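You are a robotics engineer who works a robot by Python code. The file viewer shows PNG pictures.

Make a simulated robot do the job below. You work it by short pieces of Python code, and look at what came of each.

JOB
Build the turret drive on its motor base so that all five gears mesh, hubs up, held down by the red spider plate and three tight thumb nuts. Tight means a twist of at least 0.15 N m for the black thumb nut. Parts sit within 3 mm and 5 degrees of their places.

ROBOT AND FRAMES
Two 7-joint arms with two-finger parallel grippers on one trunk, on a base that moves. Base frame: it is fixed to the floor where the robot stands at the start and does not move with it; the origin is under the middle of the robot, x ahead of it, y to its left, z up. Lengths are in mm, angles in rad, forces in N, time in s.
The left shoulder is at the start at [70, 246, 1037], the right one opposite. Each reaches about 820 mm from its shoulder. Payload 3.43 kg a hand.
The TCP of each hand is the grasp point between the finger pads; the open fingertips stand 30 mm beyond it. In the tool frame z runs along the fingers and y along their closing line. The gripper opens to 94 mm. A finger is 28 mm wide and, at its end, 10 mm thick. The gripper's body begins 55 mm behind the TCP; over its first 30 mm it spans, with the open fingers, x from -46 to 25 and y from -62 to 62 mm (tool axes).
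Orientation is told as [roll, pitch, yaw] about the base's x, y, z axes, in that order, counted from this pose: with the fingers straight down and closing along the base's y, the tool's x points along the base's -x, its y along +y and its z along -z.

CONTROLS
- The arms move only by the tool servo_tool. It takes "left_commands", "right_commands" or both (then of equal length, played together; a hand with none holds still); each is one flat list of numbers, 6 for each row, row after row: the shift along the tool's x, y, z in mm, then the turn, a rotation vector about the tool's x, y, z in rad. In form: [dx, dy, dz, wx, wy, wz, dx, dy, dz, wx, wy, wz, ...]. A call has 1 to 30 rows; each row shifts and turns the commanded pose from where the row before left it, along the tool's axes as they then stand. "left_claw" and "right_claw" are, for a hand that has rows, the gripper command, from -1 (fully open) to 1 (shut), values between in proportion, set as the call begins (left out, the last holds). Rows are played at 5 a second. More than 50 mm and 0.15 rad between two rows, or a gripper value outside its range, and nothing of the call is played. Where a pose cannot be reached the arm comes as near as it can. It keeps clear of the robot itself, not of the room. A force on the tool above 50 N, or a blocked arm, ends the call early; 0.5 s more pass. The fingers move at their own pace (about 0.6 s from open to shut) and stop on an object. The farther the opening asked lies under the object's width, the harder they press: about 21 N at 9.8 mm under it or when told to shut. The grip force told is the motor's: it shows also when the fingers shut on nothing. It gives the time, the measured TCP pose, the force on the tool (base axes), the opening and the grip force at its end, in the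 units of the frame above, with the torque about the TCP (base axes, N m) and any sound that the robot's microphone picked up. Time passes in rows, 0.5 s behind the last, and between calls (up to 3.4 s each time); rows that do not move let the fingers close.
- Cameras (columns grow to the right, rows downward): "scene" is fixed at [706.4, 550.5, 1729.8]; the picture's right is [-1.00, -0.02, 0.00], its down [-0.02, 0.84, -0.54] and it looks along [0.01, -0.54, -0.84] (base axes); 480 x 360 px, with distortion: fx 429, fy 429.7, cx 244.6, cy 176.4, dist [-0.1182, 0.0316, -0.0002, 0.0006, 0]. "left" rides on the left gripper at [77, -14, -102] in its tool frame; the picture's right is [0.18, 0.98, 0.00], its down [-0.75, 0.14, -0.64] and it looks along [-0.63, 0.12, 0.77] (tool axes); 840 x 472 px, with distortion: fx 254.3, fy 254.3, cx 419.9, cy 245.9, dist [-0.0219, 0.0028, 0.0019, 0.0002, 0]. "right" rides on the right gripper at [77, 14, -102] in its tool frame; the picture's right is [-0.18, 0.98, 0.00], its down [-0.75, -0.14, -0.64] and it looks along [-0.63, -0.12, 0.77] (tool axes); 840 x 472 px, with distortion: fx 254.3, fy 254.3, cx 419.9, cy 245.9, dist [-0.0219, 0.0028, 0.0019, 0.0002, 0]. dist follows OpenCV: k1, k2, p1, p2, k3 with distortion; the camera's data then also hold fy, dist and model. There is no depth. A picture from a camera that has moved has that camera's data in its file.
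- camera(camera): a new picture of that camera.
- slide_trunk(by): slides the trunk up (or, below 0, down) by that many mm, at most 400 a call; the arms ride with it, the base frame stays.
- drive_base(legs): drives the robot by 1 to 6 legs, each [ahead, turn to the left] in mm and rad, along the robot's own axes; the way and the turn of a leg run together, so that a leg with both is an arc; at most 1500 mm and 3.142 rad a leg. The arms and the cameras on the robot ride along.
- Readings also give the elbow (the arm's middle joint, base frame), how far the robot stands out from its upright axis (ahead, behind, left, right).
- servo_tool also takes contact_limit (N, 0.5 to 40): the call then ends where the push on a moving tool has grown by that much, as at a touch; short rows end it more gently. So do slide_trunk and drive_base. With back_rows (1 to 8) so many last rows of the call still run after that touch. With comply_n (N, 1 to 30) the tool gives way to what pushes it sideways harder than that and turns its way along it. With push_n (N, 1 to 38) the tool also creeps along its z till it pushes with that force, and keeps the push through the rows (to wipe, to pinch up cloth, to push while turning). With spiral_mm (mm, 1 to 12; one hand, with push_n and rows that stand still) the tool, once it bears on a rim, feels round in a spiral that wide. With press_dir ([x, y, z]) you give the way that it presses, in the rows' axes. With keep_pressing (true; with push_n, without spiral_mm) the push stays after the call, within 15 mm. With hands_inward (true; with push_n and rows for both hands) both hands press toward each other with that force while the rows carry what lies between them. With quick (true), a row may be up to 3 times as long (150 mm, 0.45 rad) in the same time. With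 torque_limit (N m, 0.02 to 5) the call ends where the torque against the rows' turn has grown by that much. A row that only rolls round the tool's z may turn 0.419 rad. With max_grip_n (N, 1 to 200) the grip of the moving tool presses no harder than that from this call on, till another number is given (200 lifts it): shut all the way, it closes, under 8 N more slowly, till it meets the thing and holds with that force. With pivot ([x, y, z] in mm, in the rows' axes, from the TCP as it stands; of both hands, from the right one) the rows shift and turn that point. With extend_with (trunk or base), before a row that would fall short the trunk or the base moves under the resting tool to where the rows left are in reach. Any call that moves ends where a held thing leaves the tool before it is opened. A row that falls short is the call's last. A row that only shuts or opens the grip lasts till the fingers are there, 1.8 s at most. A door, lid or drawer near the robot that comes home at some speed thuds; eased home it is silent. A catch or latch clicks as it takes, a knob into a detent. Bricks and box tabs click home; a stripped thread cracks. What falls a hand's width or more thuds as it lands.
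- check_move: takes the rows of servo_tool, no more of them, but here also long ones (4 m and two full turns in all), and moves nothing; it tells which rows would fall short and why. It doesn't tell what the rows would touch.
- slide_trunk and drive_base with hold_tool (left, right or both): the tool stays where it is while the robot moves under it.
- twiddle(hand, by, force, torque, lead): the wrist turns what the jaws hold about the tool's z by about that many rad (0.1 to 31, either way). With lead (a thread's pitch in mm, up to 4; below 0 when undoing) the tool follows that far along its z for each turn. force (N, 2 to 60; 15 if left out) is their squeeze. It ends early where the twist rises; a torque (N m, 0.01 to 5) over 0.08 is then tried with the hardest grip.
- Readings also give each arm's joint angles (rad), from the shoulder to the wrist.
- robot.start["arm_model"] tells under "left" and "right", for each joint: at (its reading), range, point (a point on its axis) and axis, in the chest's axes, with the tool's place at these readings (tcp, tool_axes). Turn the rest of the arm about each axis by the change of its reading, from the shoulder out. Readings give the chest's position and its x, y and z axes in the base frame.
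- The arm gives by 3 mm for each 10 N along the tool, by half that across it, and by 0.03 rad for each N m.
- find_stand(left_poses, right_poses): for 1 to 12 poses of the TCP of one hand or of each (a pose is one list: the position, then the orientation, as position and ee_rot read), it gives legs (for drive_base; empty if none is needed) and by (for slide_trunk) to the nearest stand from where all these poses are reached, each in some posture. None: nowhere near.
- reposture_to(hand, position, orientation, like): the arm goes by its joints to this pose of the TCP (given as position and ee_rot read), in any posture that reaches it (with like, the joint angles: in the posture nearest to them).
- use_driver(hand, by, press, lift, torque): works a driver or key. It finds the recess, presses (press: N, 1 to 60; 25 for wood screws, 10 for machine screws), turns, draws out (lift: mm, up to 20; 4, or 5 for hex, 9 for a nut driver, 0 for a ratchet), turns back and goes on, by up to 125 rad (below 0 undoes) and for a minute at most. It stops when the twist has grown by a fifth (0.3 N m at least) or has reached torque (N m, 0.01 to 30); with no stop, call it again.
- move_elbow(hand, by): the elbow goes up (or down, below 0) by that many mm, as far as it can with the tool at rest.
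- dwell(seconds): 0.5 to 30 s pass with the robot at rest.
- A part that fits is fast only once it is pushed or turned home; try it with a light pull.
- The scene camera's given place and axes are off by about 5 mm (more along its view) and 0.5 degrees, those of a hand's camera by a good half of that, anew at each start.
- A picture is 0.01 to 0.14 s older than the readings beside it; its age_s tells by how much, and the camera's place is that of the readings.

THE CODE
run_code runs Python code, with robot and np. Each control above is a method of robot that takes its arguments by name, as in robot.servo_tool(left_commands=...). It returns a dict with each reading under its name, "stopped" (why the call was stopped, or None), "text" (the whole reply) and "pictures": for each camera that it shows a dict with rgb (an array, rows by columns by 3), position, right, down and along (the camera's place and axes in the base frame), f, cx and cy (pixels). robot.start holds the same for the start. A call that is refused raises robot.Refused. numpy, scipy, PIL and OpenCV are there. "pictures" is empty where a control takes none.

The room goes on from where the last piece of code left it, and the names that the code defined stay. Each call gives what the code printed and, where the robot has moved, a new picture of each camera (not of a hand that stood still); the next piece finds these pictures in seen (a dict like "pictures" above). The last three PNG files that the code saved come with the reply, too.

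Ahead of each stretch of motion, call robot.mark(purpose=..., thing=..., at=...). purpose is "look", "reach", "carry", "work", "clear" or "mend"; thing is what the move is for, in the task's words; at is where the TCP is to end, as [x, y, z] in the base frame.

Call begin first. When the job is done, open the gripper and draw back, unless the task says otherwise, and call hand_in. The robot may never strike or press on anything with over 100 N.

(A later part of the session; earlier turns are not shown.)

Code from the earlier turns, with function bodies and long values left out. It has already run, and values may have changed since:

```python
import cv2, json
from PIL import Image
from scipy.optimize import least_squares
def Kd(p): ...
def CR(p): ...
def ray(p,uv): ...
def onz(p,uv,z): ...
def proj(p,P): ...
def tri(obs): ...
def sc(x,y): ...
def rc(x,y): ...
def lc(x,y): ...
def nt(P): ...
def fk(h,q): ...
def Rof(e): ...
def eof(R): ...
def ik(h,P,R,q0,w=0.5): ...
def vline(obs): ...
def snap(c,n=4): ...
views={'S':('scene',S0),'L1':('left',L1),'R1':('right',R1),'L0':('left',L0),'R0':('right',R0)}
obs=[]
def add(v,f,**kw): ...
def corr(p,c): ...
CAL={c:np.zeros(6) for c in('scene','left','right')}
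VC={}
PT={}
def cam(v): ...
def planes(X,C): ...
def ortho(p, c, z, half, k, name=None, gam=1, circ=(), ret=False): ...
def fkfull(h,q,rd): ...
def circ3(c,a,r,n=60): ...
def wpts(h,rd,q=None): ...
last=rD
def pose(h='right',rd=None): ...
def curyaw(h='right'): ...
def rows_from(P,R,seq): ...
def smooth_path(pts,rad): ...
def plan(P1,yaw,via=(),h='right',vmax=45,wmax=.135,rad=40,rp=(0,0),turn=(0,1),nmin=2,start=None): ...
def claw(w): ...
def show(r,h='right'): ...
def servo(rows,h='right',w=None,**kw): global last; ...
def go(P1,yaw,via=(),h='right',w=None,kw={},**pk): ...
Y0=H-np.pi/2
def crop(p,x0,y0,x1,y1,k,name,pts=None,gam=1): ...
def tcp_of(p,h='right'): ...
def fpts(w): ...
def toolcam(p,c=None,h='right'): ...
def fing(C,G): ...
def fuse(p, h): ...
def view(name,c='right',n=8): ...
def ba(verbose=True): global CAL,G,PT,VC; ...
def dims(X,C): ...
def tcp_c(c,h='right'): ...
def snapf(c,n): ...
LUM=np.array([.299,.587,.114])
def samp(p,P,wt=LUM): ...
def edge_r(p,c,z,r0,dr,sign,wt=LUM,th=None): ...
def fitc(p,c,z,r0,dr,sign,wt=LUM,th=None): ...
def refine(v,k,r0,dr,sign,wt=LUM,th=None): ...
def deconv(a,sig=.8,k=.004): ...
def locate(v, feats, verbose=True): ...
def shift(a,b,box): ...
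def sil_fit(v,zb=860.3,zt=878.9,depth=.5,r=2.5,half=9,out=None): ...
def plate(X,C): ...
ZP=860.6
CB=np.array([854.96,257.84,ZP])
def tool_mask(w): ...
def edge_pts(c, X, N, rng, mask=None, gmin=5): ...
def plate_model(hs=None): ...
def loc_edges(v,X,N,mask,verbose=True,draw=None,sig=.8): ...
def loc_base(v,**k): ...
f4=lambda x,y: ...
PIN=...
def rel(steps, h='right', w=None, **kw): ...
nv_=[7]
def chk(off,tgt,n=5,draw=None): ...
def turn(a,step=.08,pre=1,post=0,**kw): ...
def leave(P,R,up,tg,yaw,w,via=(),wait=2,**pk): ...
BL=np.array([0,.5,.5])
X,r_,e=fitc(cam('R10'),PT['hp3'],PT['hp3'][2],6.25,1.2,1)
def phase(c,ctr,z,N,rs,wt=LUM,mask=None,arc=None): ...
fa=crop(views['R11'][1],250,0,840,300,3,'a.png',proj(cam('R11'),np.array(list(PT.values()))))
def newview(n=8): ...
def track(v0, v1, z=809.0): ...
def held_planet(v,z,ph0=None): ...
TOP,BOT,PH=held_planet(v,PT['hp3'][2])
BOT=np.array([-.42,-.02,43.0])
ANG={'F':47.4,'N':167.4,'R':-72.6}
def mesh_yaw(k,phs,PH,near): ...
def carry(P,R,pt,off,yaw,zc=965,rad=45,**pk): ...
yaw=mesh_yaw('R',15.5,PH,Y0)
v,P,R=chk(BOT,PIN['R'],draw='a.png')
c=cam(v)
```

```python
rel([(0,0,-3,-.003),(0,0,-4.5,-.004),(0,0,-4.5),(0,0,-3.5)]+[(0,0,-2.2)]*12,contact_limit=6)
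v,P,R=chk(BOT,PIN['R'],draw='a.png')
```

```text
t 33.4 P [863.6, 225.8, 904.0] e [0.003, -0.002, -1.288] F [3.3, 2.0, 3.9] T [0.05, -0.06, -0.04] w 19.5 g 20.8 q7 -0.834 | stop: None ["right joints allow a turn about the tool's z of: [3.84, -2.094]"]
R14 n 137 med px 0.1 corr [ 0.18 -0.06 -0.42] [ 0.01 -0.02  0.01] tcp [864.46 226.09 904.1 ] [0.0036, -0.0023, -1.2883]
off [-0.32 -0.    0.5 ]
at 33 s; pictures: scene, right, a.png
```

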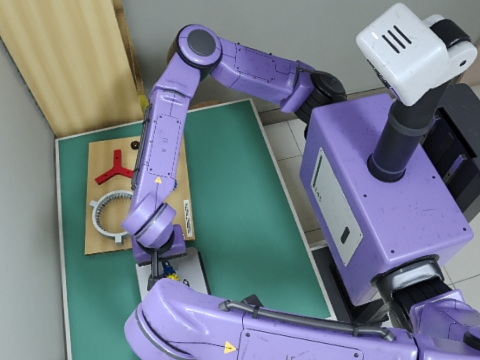

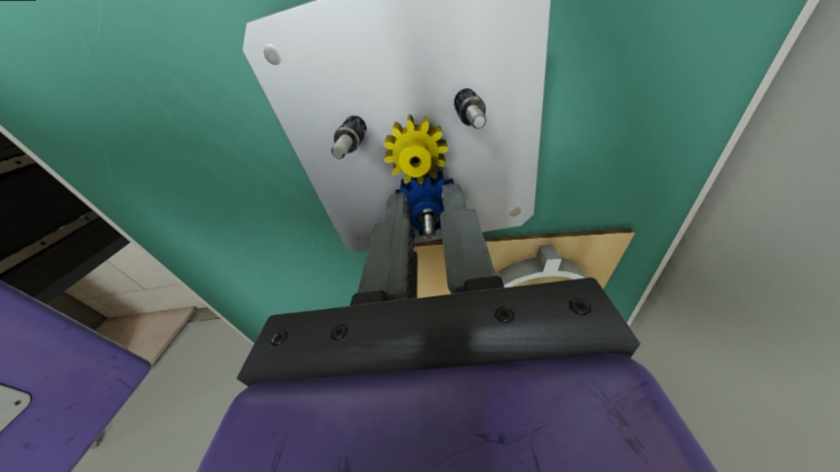

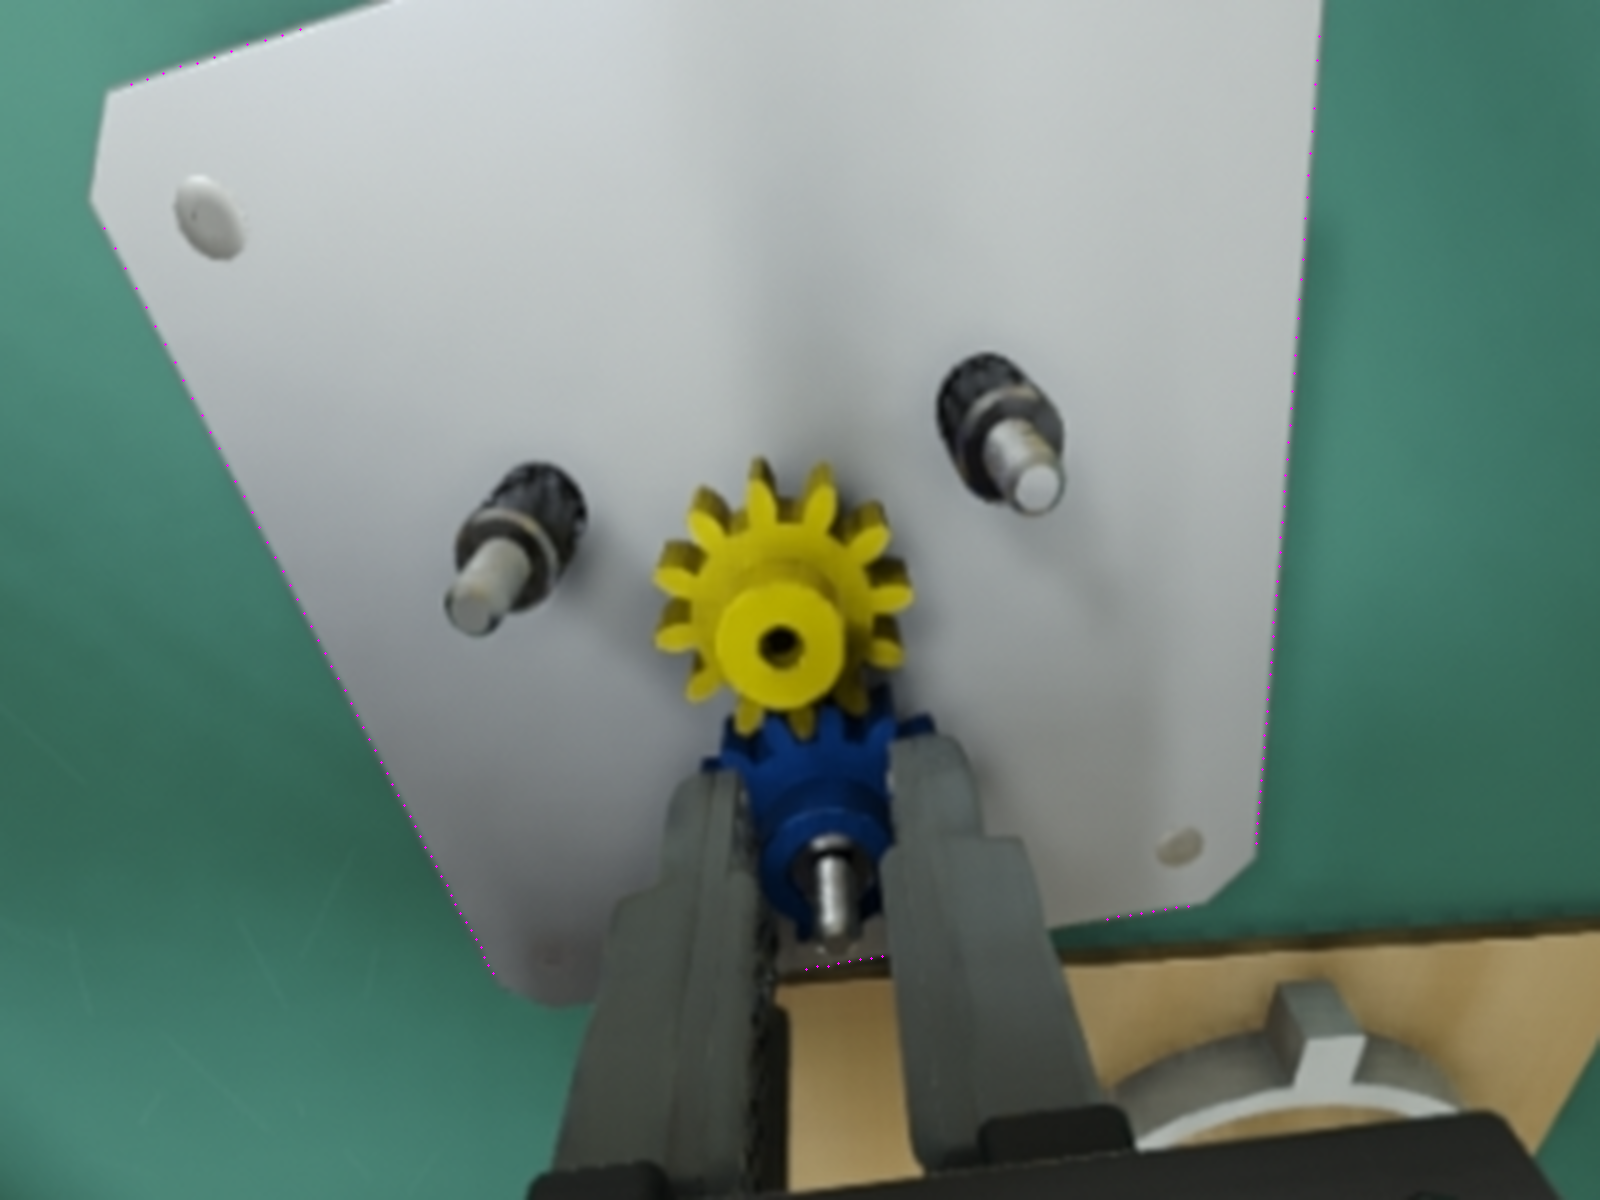

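```python
robot.mark(purpose='clear',thing='first blue planet gear',at=[865,226,945])
servo([0]*6,w=34)
v=newview(4);P,R=loc_base(v)
robot.mark(purpose='reach',thing='second blue planet gear',at=[898,-13,853])
tg=np.r_[PT['hp2'][:2],853.6]
leave(P,R,58,tg,Y0,None,via=[tg+[0,0,75]],wait=0,rad=45)
def tray_model():
    T=[PT[k] for k in('t1','t4','t3','t2')];X=[];N=[]
    for i in range(4):
        a,b=T[i],T[(i+1)%4];d=b-a;L=np.linalg.norm(d);d=d/L
        for u in np.arange(4,L-4,2.): X.append(a+d*u);N.append([d[1],-d[0],0])
    return np.array(X),np.array(N)
def loc_tray(v,**k): return loc_edges(v,*tray_model(),tool_mask(views[v][1]['rd']['right_width']),**k)
for vv in('R2','R3','R10','R11'):
    print(tcp_c(cam(vv))[0]);keep=VC[vv].copy();loc_tray(vv);VC[vv]=keep
vp=newview();P,R=loc_tray(vp)
X,r_,e=fitc(cam(vp),PT['hp2'],PT['hp2'][2],6.25,1.8,1);print(X,r_,e,R.T@(X-P))
fa=crop(views[vp][1],200,0,840,300,3,'a.png',proj(cam(vp),np.array(list(PT.values()))))
```

```text
t 34.3 P [863.6, 225.9, 903.9] e [0.003, -0.002, -1.288] F [0.2, -0.2, 0.9] T [-0.02, -0.04, 0.0] w 33.9 g 0.0 q7 -0.838 | stop: None ["right joints allow a turn about the tool's z of: [3.84, -2.094]"]
R15 n 141 med px 0.1 corr [ 0.13  0.23 -0.29] [ 0.12 -0.02  0.02] tcp [864.43 226.05 903.95] [0.0035, -0.0005, -1.2882]
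t 36.8 P [898.2, -11.9, 853.2] e [-0.004, -0.005, -1.271] F [-0.1, 0.6, 0.5] T [0.03, 0.04, 0.0] w 33.9 g 0.1 q7 -1.162 | stop: None ["right joints allow a turn about the tool's z of: [4.189, -1.745]"]
[ 959.68 -130.52  884.87]
R2 n 210 med px 0.09 corr [-0.34  0.52 -0.09] [ 0.02  0.   -0.  ] tcp [ 959.92 -130.27  885.04] [-0.0, 0.0031, -1.2688]
[ 962.35 -136.63  852.57]
R3 n 205 med px 0.01 corr [ 0.73 -0.63  0.01] [ 0.06  0.01 -0.08] tcp [ 962.64 -136.4   852.89] [-0.0008, 0.0036, -1.2693]
[876.46  59.15 882.19]
R10 n 222 med px 0.1 corr [ 0.    0.77 -0.13] [-0.    0.02 -0.03] tcp [876.83  59.04 882.07] [-0.0017, -0.0019, -1.2715]
[875.76  59.82 852.34]
R11 n 193 med px 0.1 corr [1.22 0.07 0.42] [-0.01  0.02 -0.04] tcp [876.21  59.7  852.47] [-0.0019, -0.0015, -1.2711]
R16 n 126 med px 0.01 corr [-0.71  0.15 -0.13] [ 0.06  0.01 -0.02] tcp [897.72 -12.81 853.45] [-0.0036, -0.0037, -1.2704]
[898.13 -13.35 831.07] 6.205365252569599 0.0994572519035905 [-0.55  0.31 22.38]
at 37 s; pictures: scene, right, a.png
```

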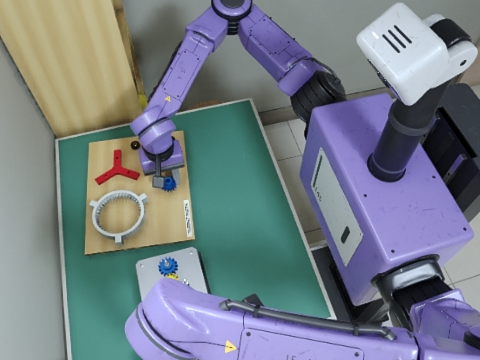

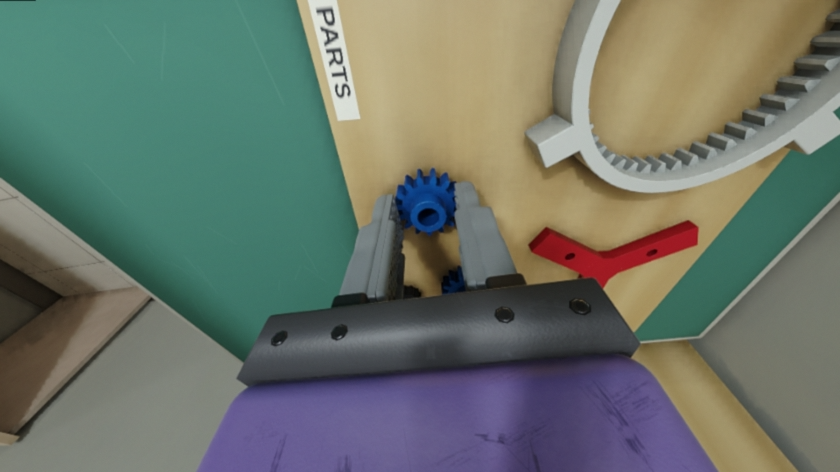

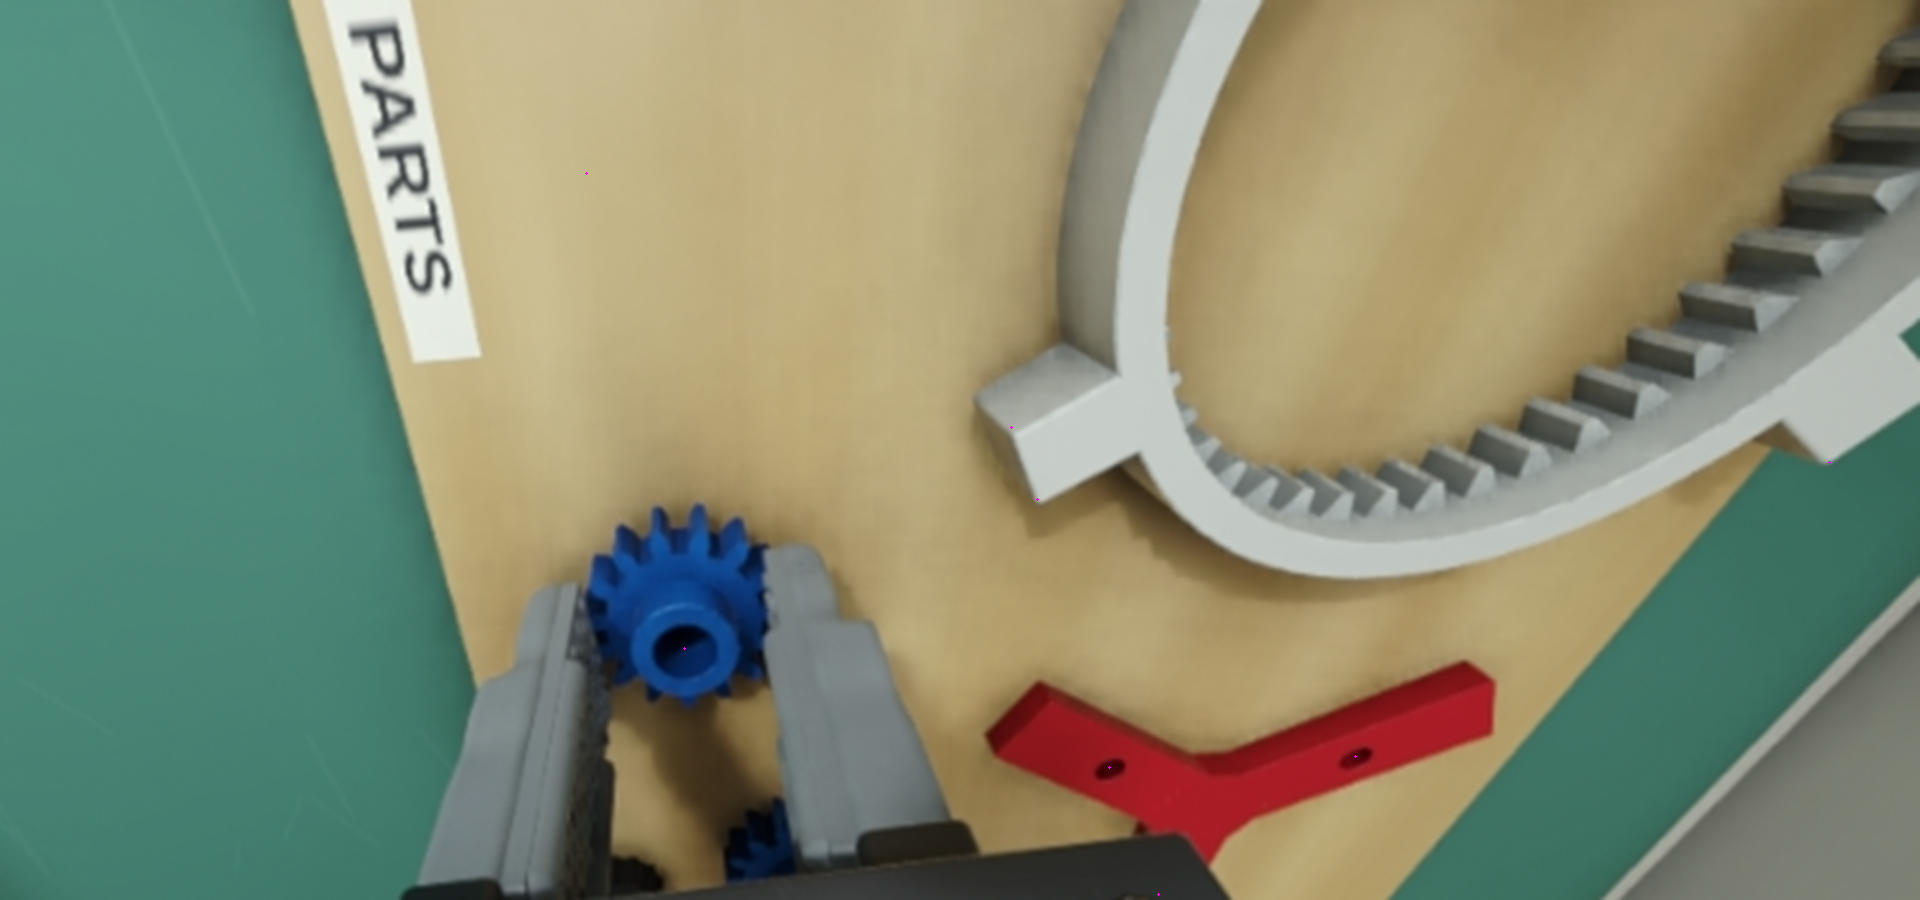

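```python
def grab_planet(vp,X):
    servo([0]*6,w=0)
    v=newview(10);P0_,R0_=tcp_c(cam(vp))
    # carry the pose over by image flow on the tray
    a,b=[cv2.cvtColor(views[k][1]['rgb'],cv2.COLOR_RGB2GRAY) for k in(vp,v)]
    P,R=track(vp,v)
    c=cam(v);z=X[2];cd=np.degrees(np.arctan2(*(c['position']-X)[1::-1]))
    # x in the tool from the bore's near edge, the same way in both pictures
    th=np.radians(np.arange(cd-35,cd+36,5));Xn=P+R@np.array([(R0_.T@(X-P0_))[0],0,P[2]-z])
    d=np.median(edge_r(c,Xn,z,6.25,1.5,1,BL,th)[1])-np.median(edge_r(cam(vp),X,z,6.25,1.5,1,BL,th)[1]);Xn=Xn+R[:,0]*d
    ph,am=phase(c,Xn,z-21.7,15,(18.3,19,19.7),(-1,0,1),arc=(cd-40,cd+40))
    print('d',d,'phase',ph,am,'before',phase(cam(vp),X,z-21.7,15,(18.3,19,19.7),(-1,0,1),arc=(cd-40,cd+40))[0])
    ortho(c,Xn,z-9.8,30,12,'b.png',gam=.7,circ=[(*Xn[:2],20.8)]+[(Xn[0]+18.75*np.cos(a),Xn[1]+18.75*np.sin(a),.5) for a in np.radians(ph.mean()+24*np.arange(15))])
    return P,R,R.T@(Xn-[0,0,22]-P),(ph.mean()-np.degrees(eof(R)[2]))%24
P,R,BOT,PH=grab_planet(vp,X);print(BOT,PH)
def sun_phase_left():
    view('Lx','left',10);c=cam('Lx');X,r_,e=fitc(c,CB,ZP+22,2.7,2,1)
    ph=phase(c,X,ZP+12,12,(14,15),(1,1,-1));print('sun',X-CB,ph);return ph[0].mean()%30
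phs=sun_phase_left();print(phase(cam('R15'),CB,ZP+12,12,(14,15,16),(1,1,-2)))
yaw=mesh_yaw('N',15.6,PH,np.radians(-40));print(yaw,phs)
assert 17<last['right_width']<22 and abs(phs-15.6)<2
robot.mark(purpose='carry',thing='second blue planet gear',at=[822,265,904])
carry(P,R,PIN['N']+[0,0,43],BOT,yaw,zc=972,turn=(.1,.8))
v,P,R=chk(BOT,PIN['N'],draw='a.png')
```

```text
t 37.4 P [898.3, -12.0, 852.9] e [-0.004, -0.005, -1.271] F [0.7, 0.0, 0.3] T [-0.01, 0.01, 0.01] w 19.5 g 21.4 q7 -1.162 | stop: None ["right joints allow a turn about the tool's z of: [4.189, -1.745]"]
R17 n 127 med px 0.09 corr [-0.7   0.15 -0.13] [ 0.03 -0.   -0.  ] tcp [897.87 -12.96 853.19] [-0.0035, -0.0041, -1.2708]
d -0.1875 phase [-6.78 -6.81 -6.84] [30.81 29.53 25.14] before [-7.28 -7.31 -7.37]
[-0.65  0.08 44.12] 18.00321480898147
sun [-0.52  0.09 22.  ] (array([-14.07, -14.28]), array([46.77, 46.43]))
(array([-14.07, -14.2 , -14.2 ]), array([58.47, 65.5 , 59.87]))
-0.7184336291224155 15.825598850575448
t 40.1 P [821.7, 265.6, 948.4] e [-0.008, -0.002, -0.723] F [0.2, -0.3, -0.6] T [0.0, 0.02, 0.01] w 19.5 g 20.9 q7 -1.36 | stop: None ["right joints allow a turn about the tool's z of: [4.363, -1.571]"]
R18 n 172 med px 0.1 corr [-0.71 -0.02  1.39] [0.01 0.25 0.  ] tcp [821.16 264.9  947.19] [-0.0038, -0.0029, -0.7189]
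off [-0.33 -0.88 42.47]
at 40 s; pictures: scene, right, b.png, a.png
```

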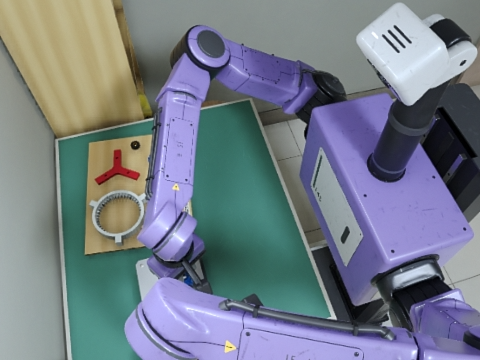

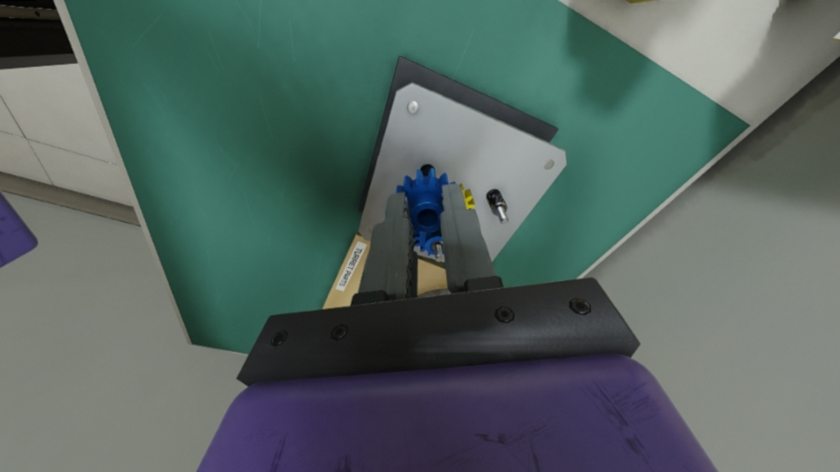

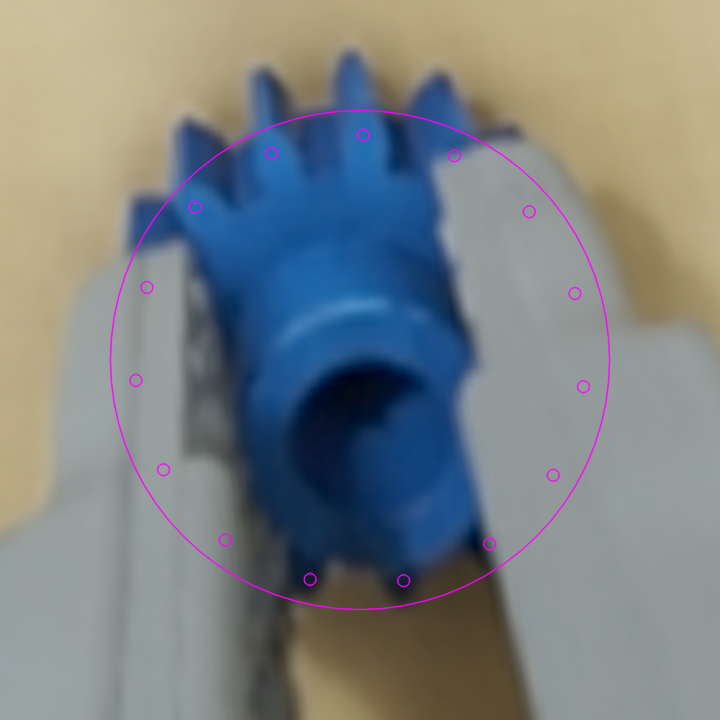

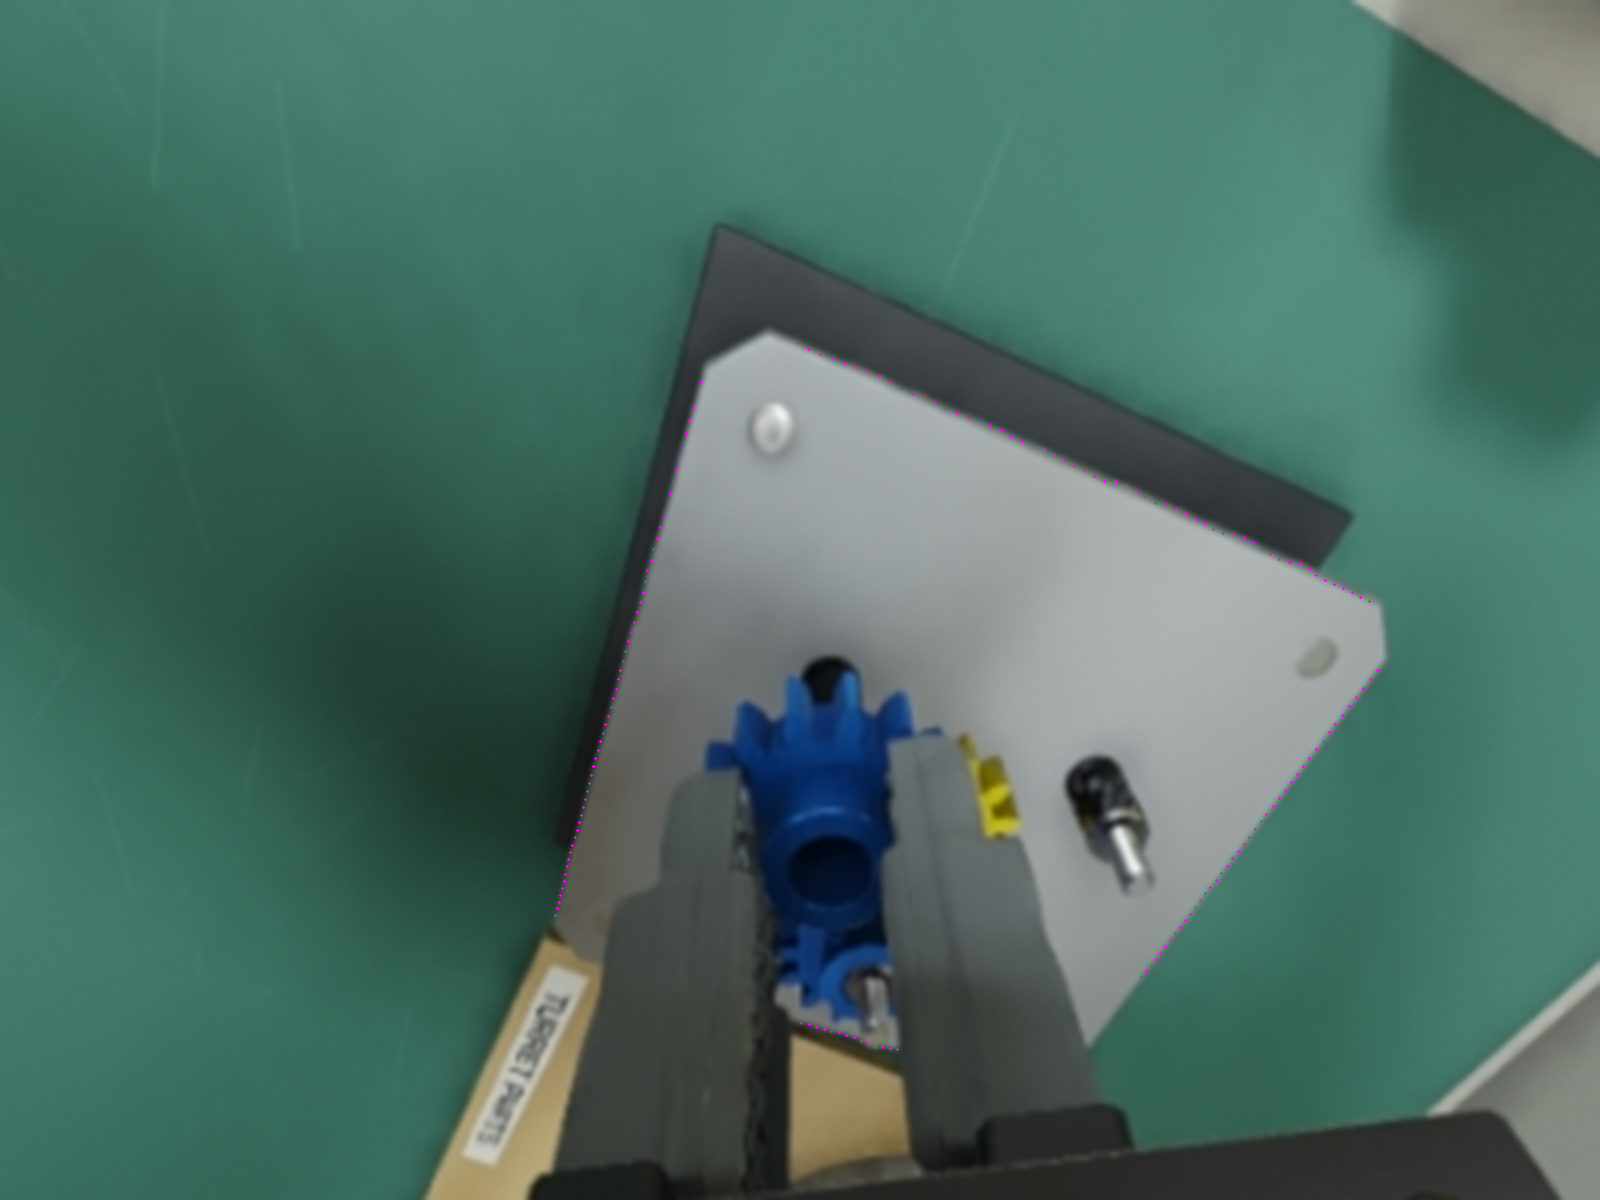

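```python
def seat(P,R,off,tgt,dyaw=0,over=1.2,lim=6):
    d=tgt-(P+R@off);h=-d[2]+over;n=int(round((h-16)/2.2))
    rel([(d[0]/2,d[1]/2,-3,dyaw/2),(d[0]/2,d[1]/2,-4.5,dyaw/2),(0,0,-4.5),(0,0,-4)]+[(0,0,-(h-16)/n)]*n,contact_limit=lim)
seat(P,R,BOT,PIN['N'])
v,P,R=chk(BOT,PIN['N'],draw='a.png')
```

```text
t 42.7 P [822.1, 267.3, 926.2] e [-0.005, -0.001, -0.722] F [0.4, -0.4, -0.4] T [0.0, -0.03, 0.01] w 19.5 g 20.9 q7 -1.325 | stop: stopped in row 11 (right hand): the force on the tool changed by as much as was asked; the commanded pose now lies on the row's line, as far along as the tool got ["right joints allow a turn about the tool's z of: [4.363, -1.571]", "stopped in row 11 (right hand): the force on the tool changed by as much as was asked; the commanded pose now lies on the row's line, as far along as the tool got"]
R19 n 171 med px 0.1 corr [-0.3  -0.1   1.62] [ 0.    0.01 -0.01] tcp [821.75 266.09 925.07] [-0.0052, -0.0022, -0.7212]
off [ 0.18  0.28 20.35]
at 43 s; pictures: scene, right, a.png
```

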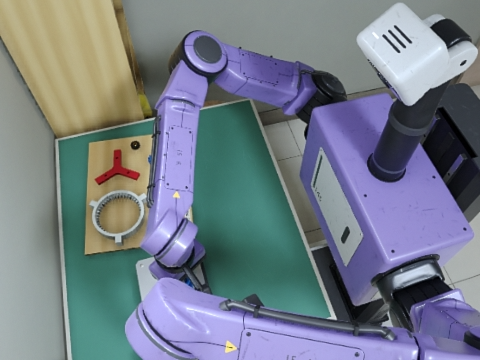

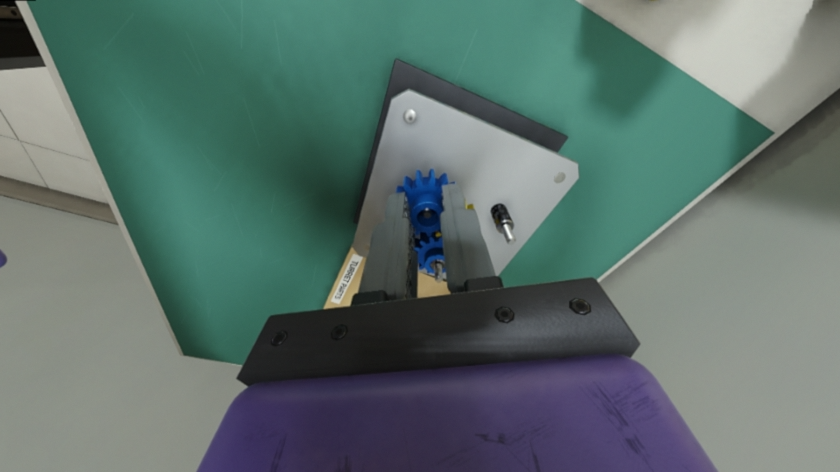

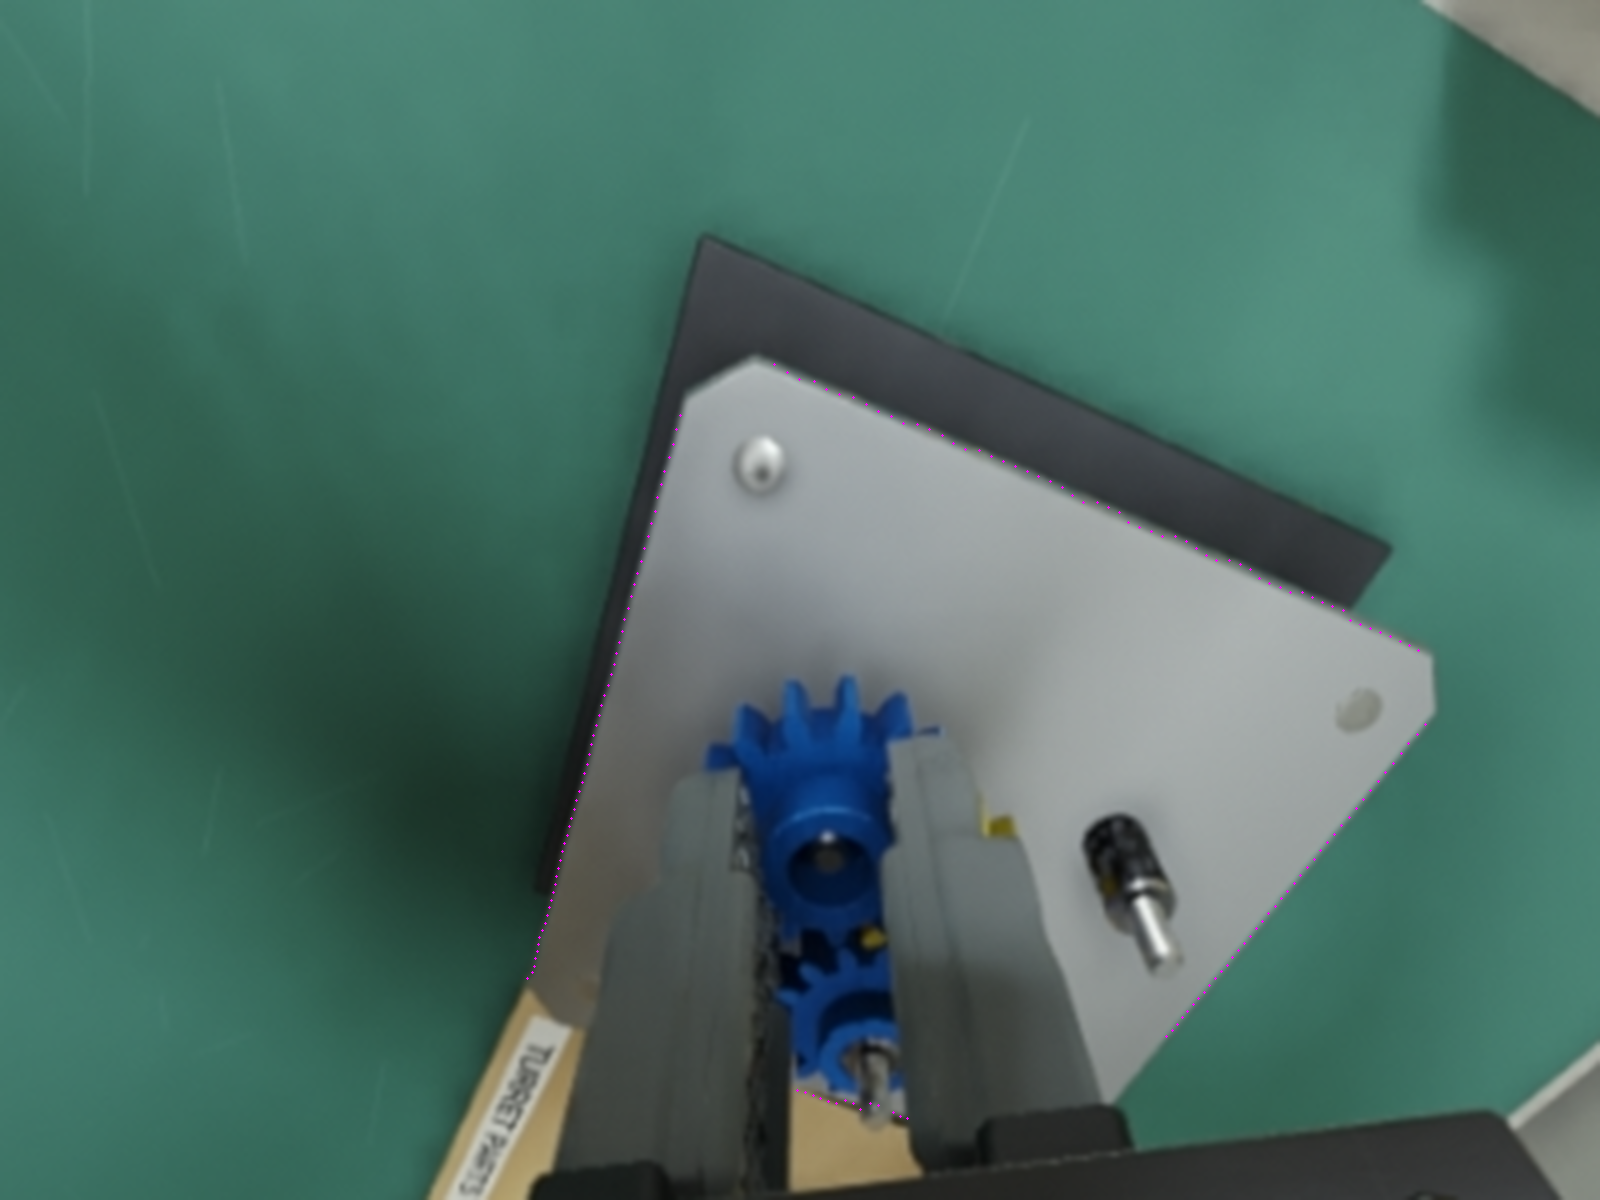

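```python
def pnp(v,ob,sig=.8):
    c0=corr(views[v][1],CAL['right']);X=np.array([o[0] for o in ob]);uv=np.array([o[1] for o in ob])
    r=least_squares(lambda x:np.r_[(proj(corr(c0,x),X)-uv).ravel()/.3,x/np.array([sig]*3+[.001]*3)],np.zeros(6),x_scale='jac')
    print('res',r.fun[:-6]*.3,'corr',r.x[:3],np.degrees(r.x[3:]));return corr(c0,r.x)
TIP={k:p+[0,0,38.2] for k,p in PIN.items()}
c=pnp(v,[(PT['B'],f4(761,464)),(PT['C'],f4(1358,710)),(TIP['F'],f4(1162,962)),(TIP['N'],f4(828,858))])
P2,R2_=tcp_c(c);print(P2,P2+R2_@BOT-PIN['N'],R2_.T@(PIN['N']+[0,0,22]-P2))
A_=[cv2.resize(views[k][1]['rgb'][160:245,390:465],None,fx=10,fy=10,interpolation=cv2.INTER_LANCZOS4) for k in('R18',v)]
Image.fromarray((255*(np.hstack(A_)/255)**.6).astype(np.uint8)).save('a.png')
crop(view('Lx','left',10),190,40,300,140,9,'c.png',gam=.7);
```

```text
res [-0.66  0.35 -0.51 -0.17  0.77  0.61  0.34 -0.74] corr [-0.47  0.21 -0.01] [-0.03 -0.01 -0.05]
[821.12 266.56 926.56] [-0.46  0.72 21.84] [-1.46 -0.16 43.96]
at 43 s; pictures: a.png, c.png
```

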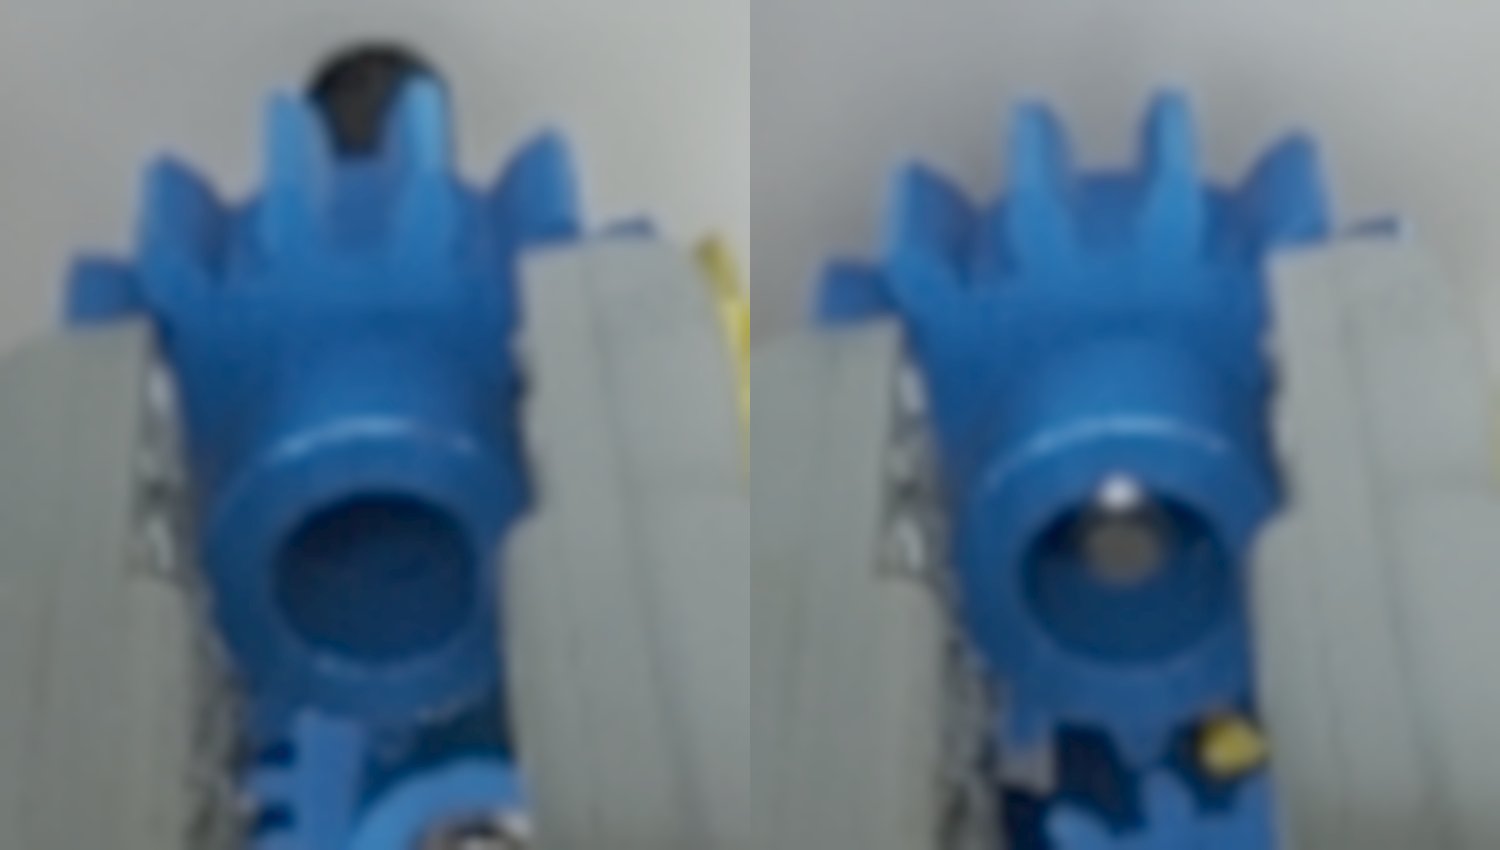

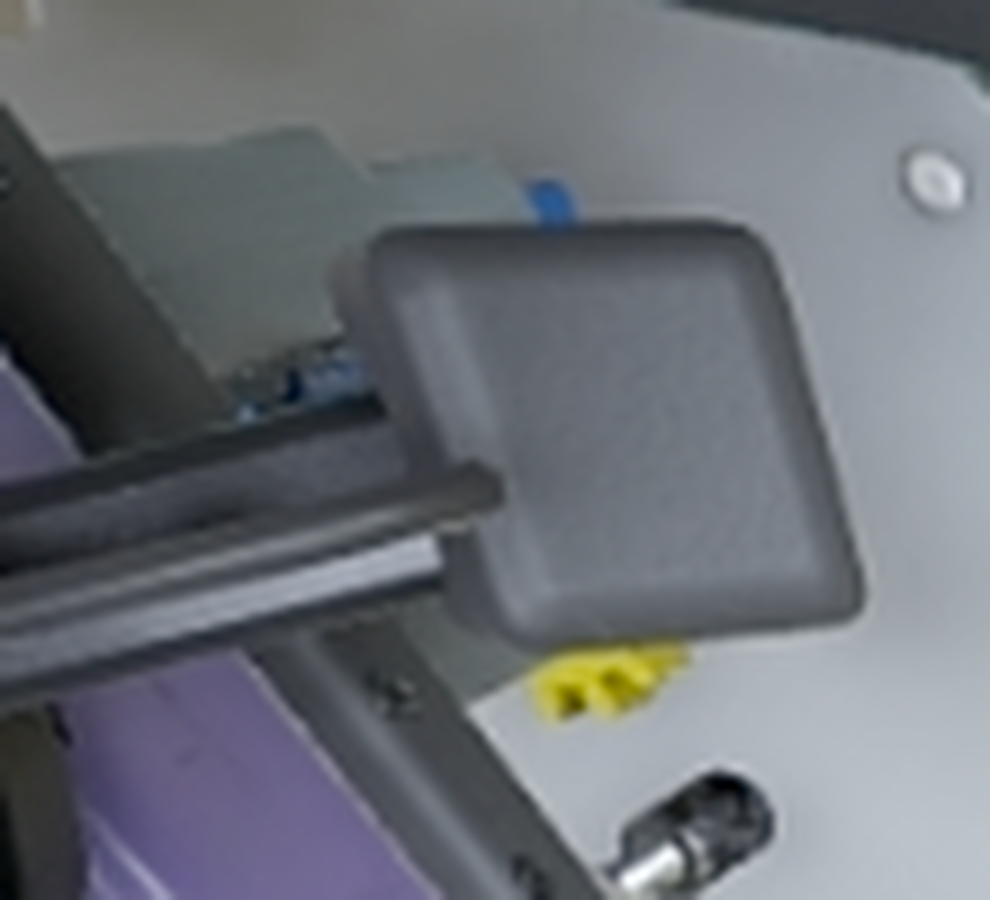

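```python
d=R2_@np.array([-.7,-.15,0])
rel([(d[0],d[1],0),(0,0,-1),(0,0,-1.5)]+[(0,0,-2.3)]*9,contact_limit=9)
v,P,R=chk(BOT,PIN['N'],draw='a.png')
```

```text
t 45.4 P [821.8, 266.5, 903.8] e [-0.004, -0.001, -0.724] F [-0.5, -1.4, 4.8] T [0.04, 0.02, 0.03] w 19.5 g 21.0 q7 -1.288 | stop: None ["right joints allow a turn about the tool's z of: [4.189, -1.571]"]
R20 n 156 med px 0.1 corr [-0.14  0.45 -0.19] [-0.    0.   -0.15] tcp [822.1  266.02 904.48] [-0.0047, -0.0006, -0.7215]
off [ 0.5   0.27 -0.23]
at 45 s; pictures: scene, right, a.png
```

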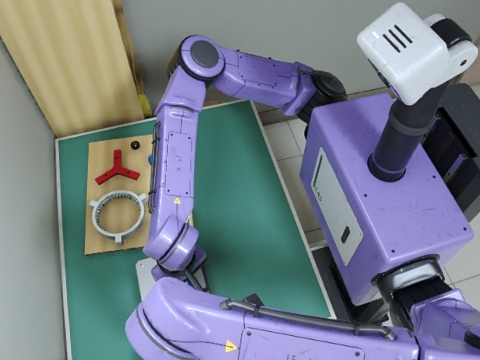

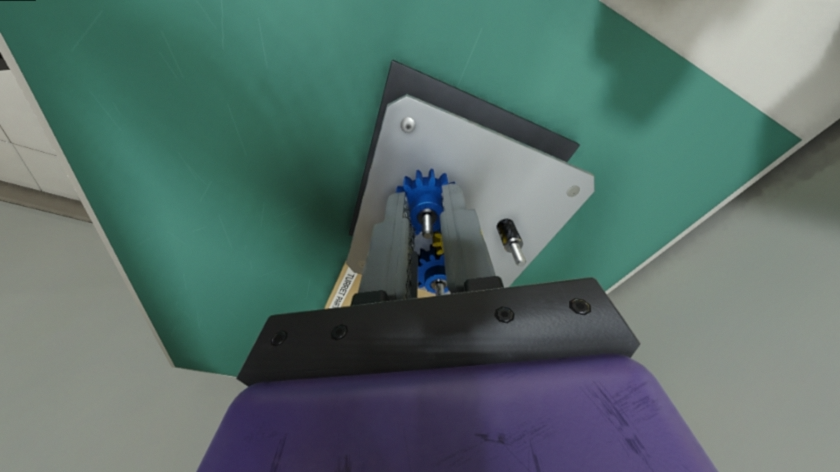

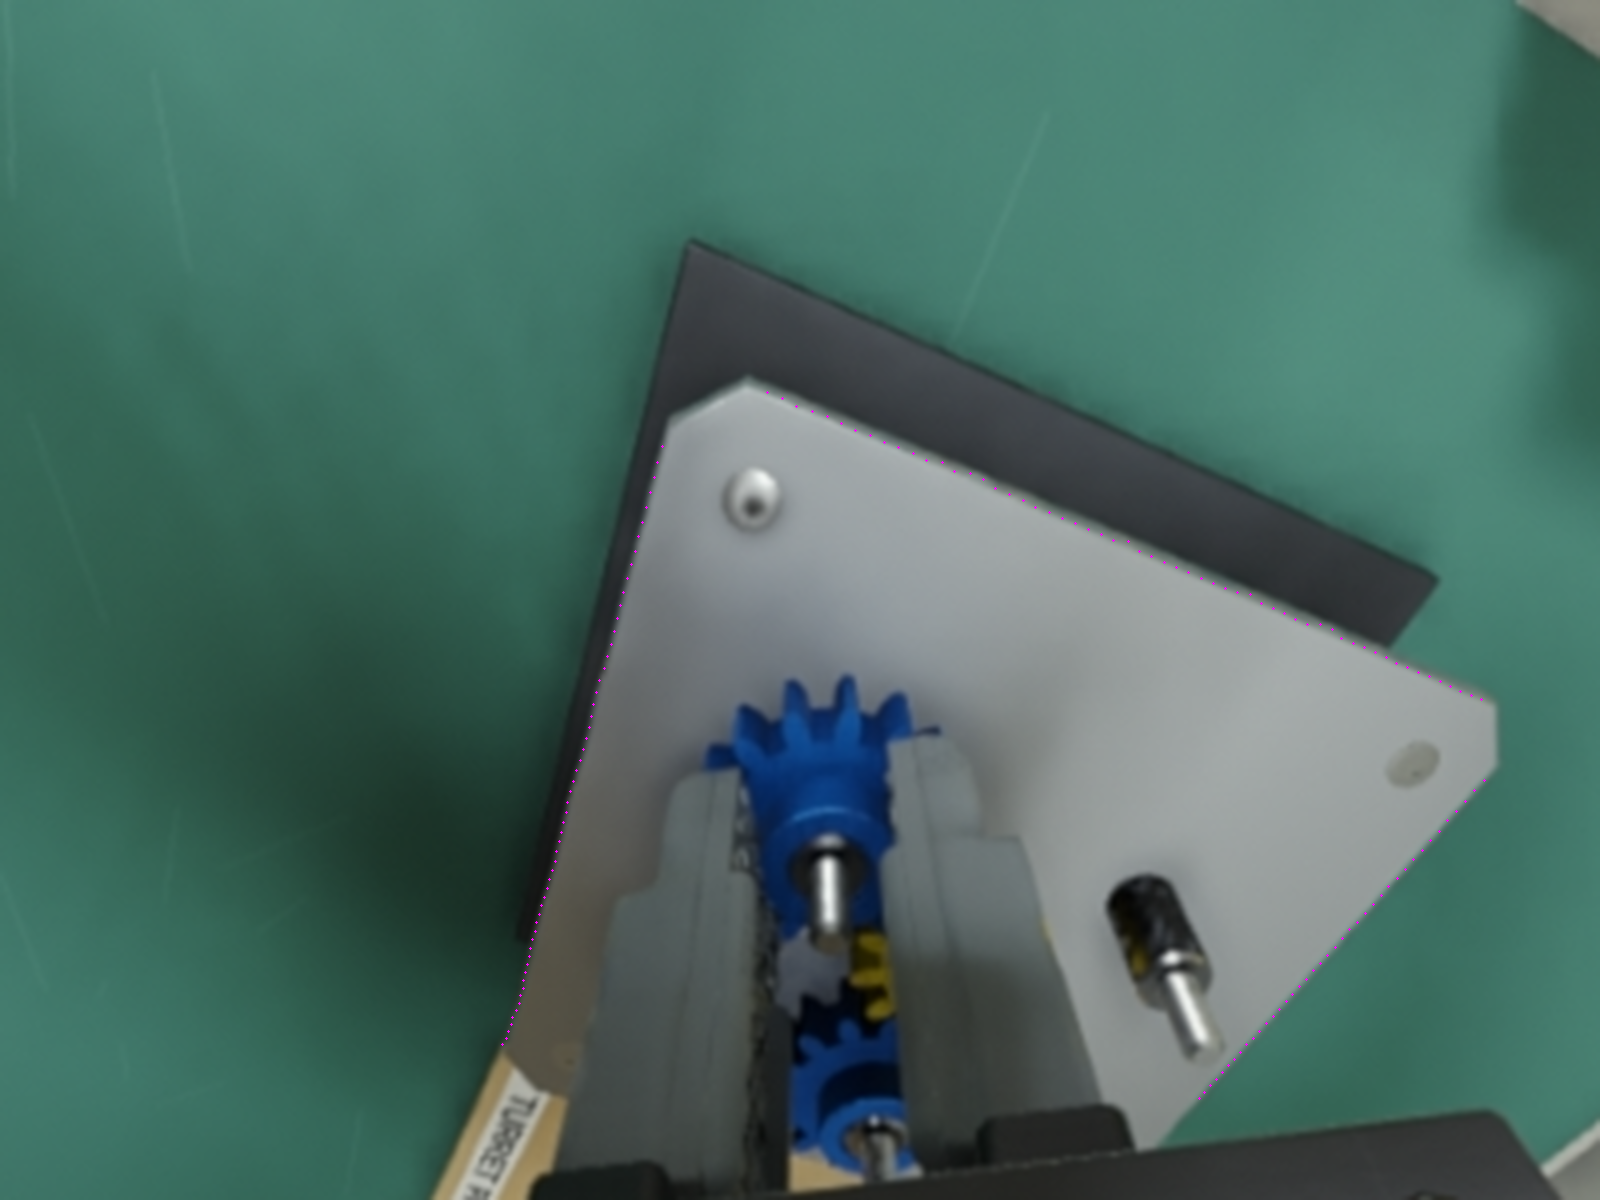

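```python
robot.mark(purpose='clear',thing='second blue planet gear',at=[822,266,945])
servo([0]*6,w=34)
v=newview(4);P,R=loc_base(v)
robot.mark(purpose='reach',thing='third blue planet gear',at=[940,-88,853])
tg=np.r_[PT['hp1'][:2],853.4]
leave(P,R,66,tg,Y0,None,via=[tg+[0,0,80]],wait=0,rad=40,turn=(.14,.85))
vp=newview();P,R=loc_tray(vp)
X,r_,e=fitc(cam(vp),PT['hp1'],PT['hp1'][2],6.25,1.8,1);print(X,r_,e,R.T@(X-P))
fa=crop(views[vp][1],200,0,840,300,3,'a.png',proj(cam(vp),np.array(list(PT.values()))))
phs=sun_phase_left()
crop(views['Lx'][1],180,45,300,155,8,'c.png',gam=.7);
```

```text
t 46.4 P [822.1, 266.7, 903.6] e [-0.006, -0.001, -0.72] F [-0.3, 0.5, 0.4] T [-0.01, 0.0, -0.01] w 34.5 g 0.1 q7 -1.29 | stop: None ["right joints allow a turn about the tool's z of: [4.363, -1.571]"]
R21 n 126 med px 0.1 corr [-0.27  0.35 -0.13] [-0.    0.   -0.01] tcp [822.31 266.2  904.16] [-0.0053, -0.0012, -0.7209]
t 49.7 P [939.9, -86.9, 853.0] e [0.002, 0.001, -1.264] F [0.8, -1.8, 4.4] T [-0.12, 0.06, 0.0] w 34.5 g 0.2 q7 -1.452 | stop: None ["right joints allow a turn about the tool's z of: [4.538, -1.571]"]
R22 n 156 med px 0.0 corr [ 0.23 -0.12  0.13] [ 0.02  0.01 -0.09] tcp [939.78 -87.48 852.34] [0.0017, 0.0001, -1.2627]
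[940.25 -87.63 831.08] 6.189517608853569 0.08131489998961712 [-0.29  0.36 21.26]
sun [-0.56 -0.52 22.  ] (array([-13.98, -14.05]), array([50.27, 52.19]))
at 50 s; pictures: scene, right, a.png, c.png
```

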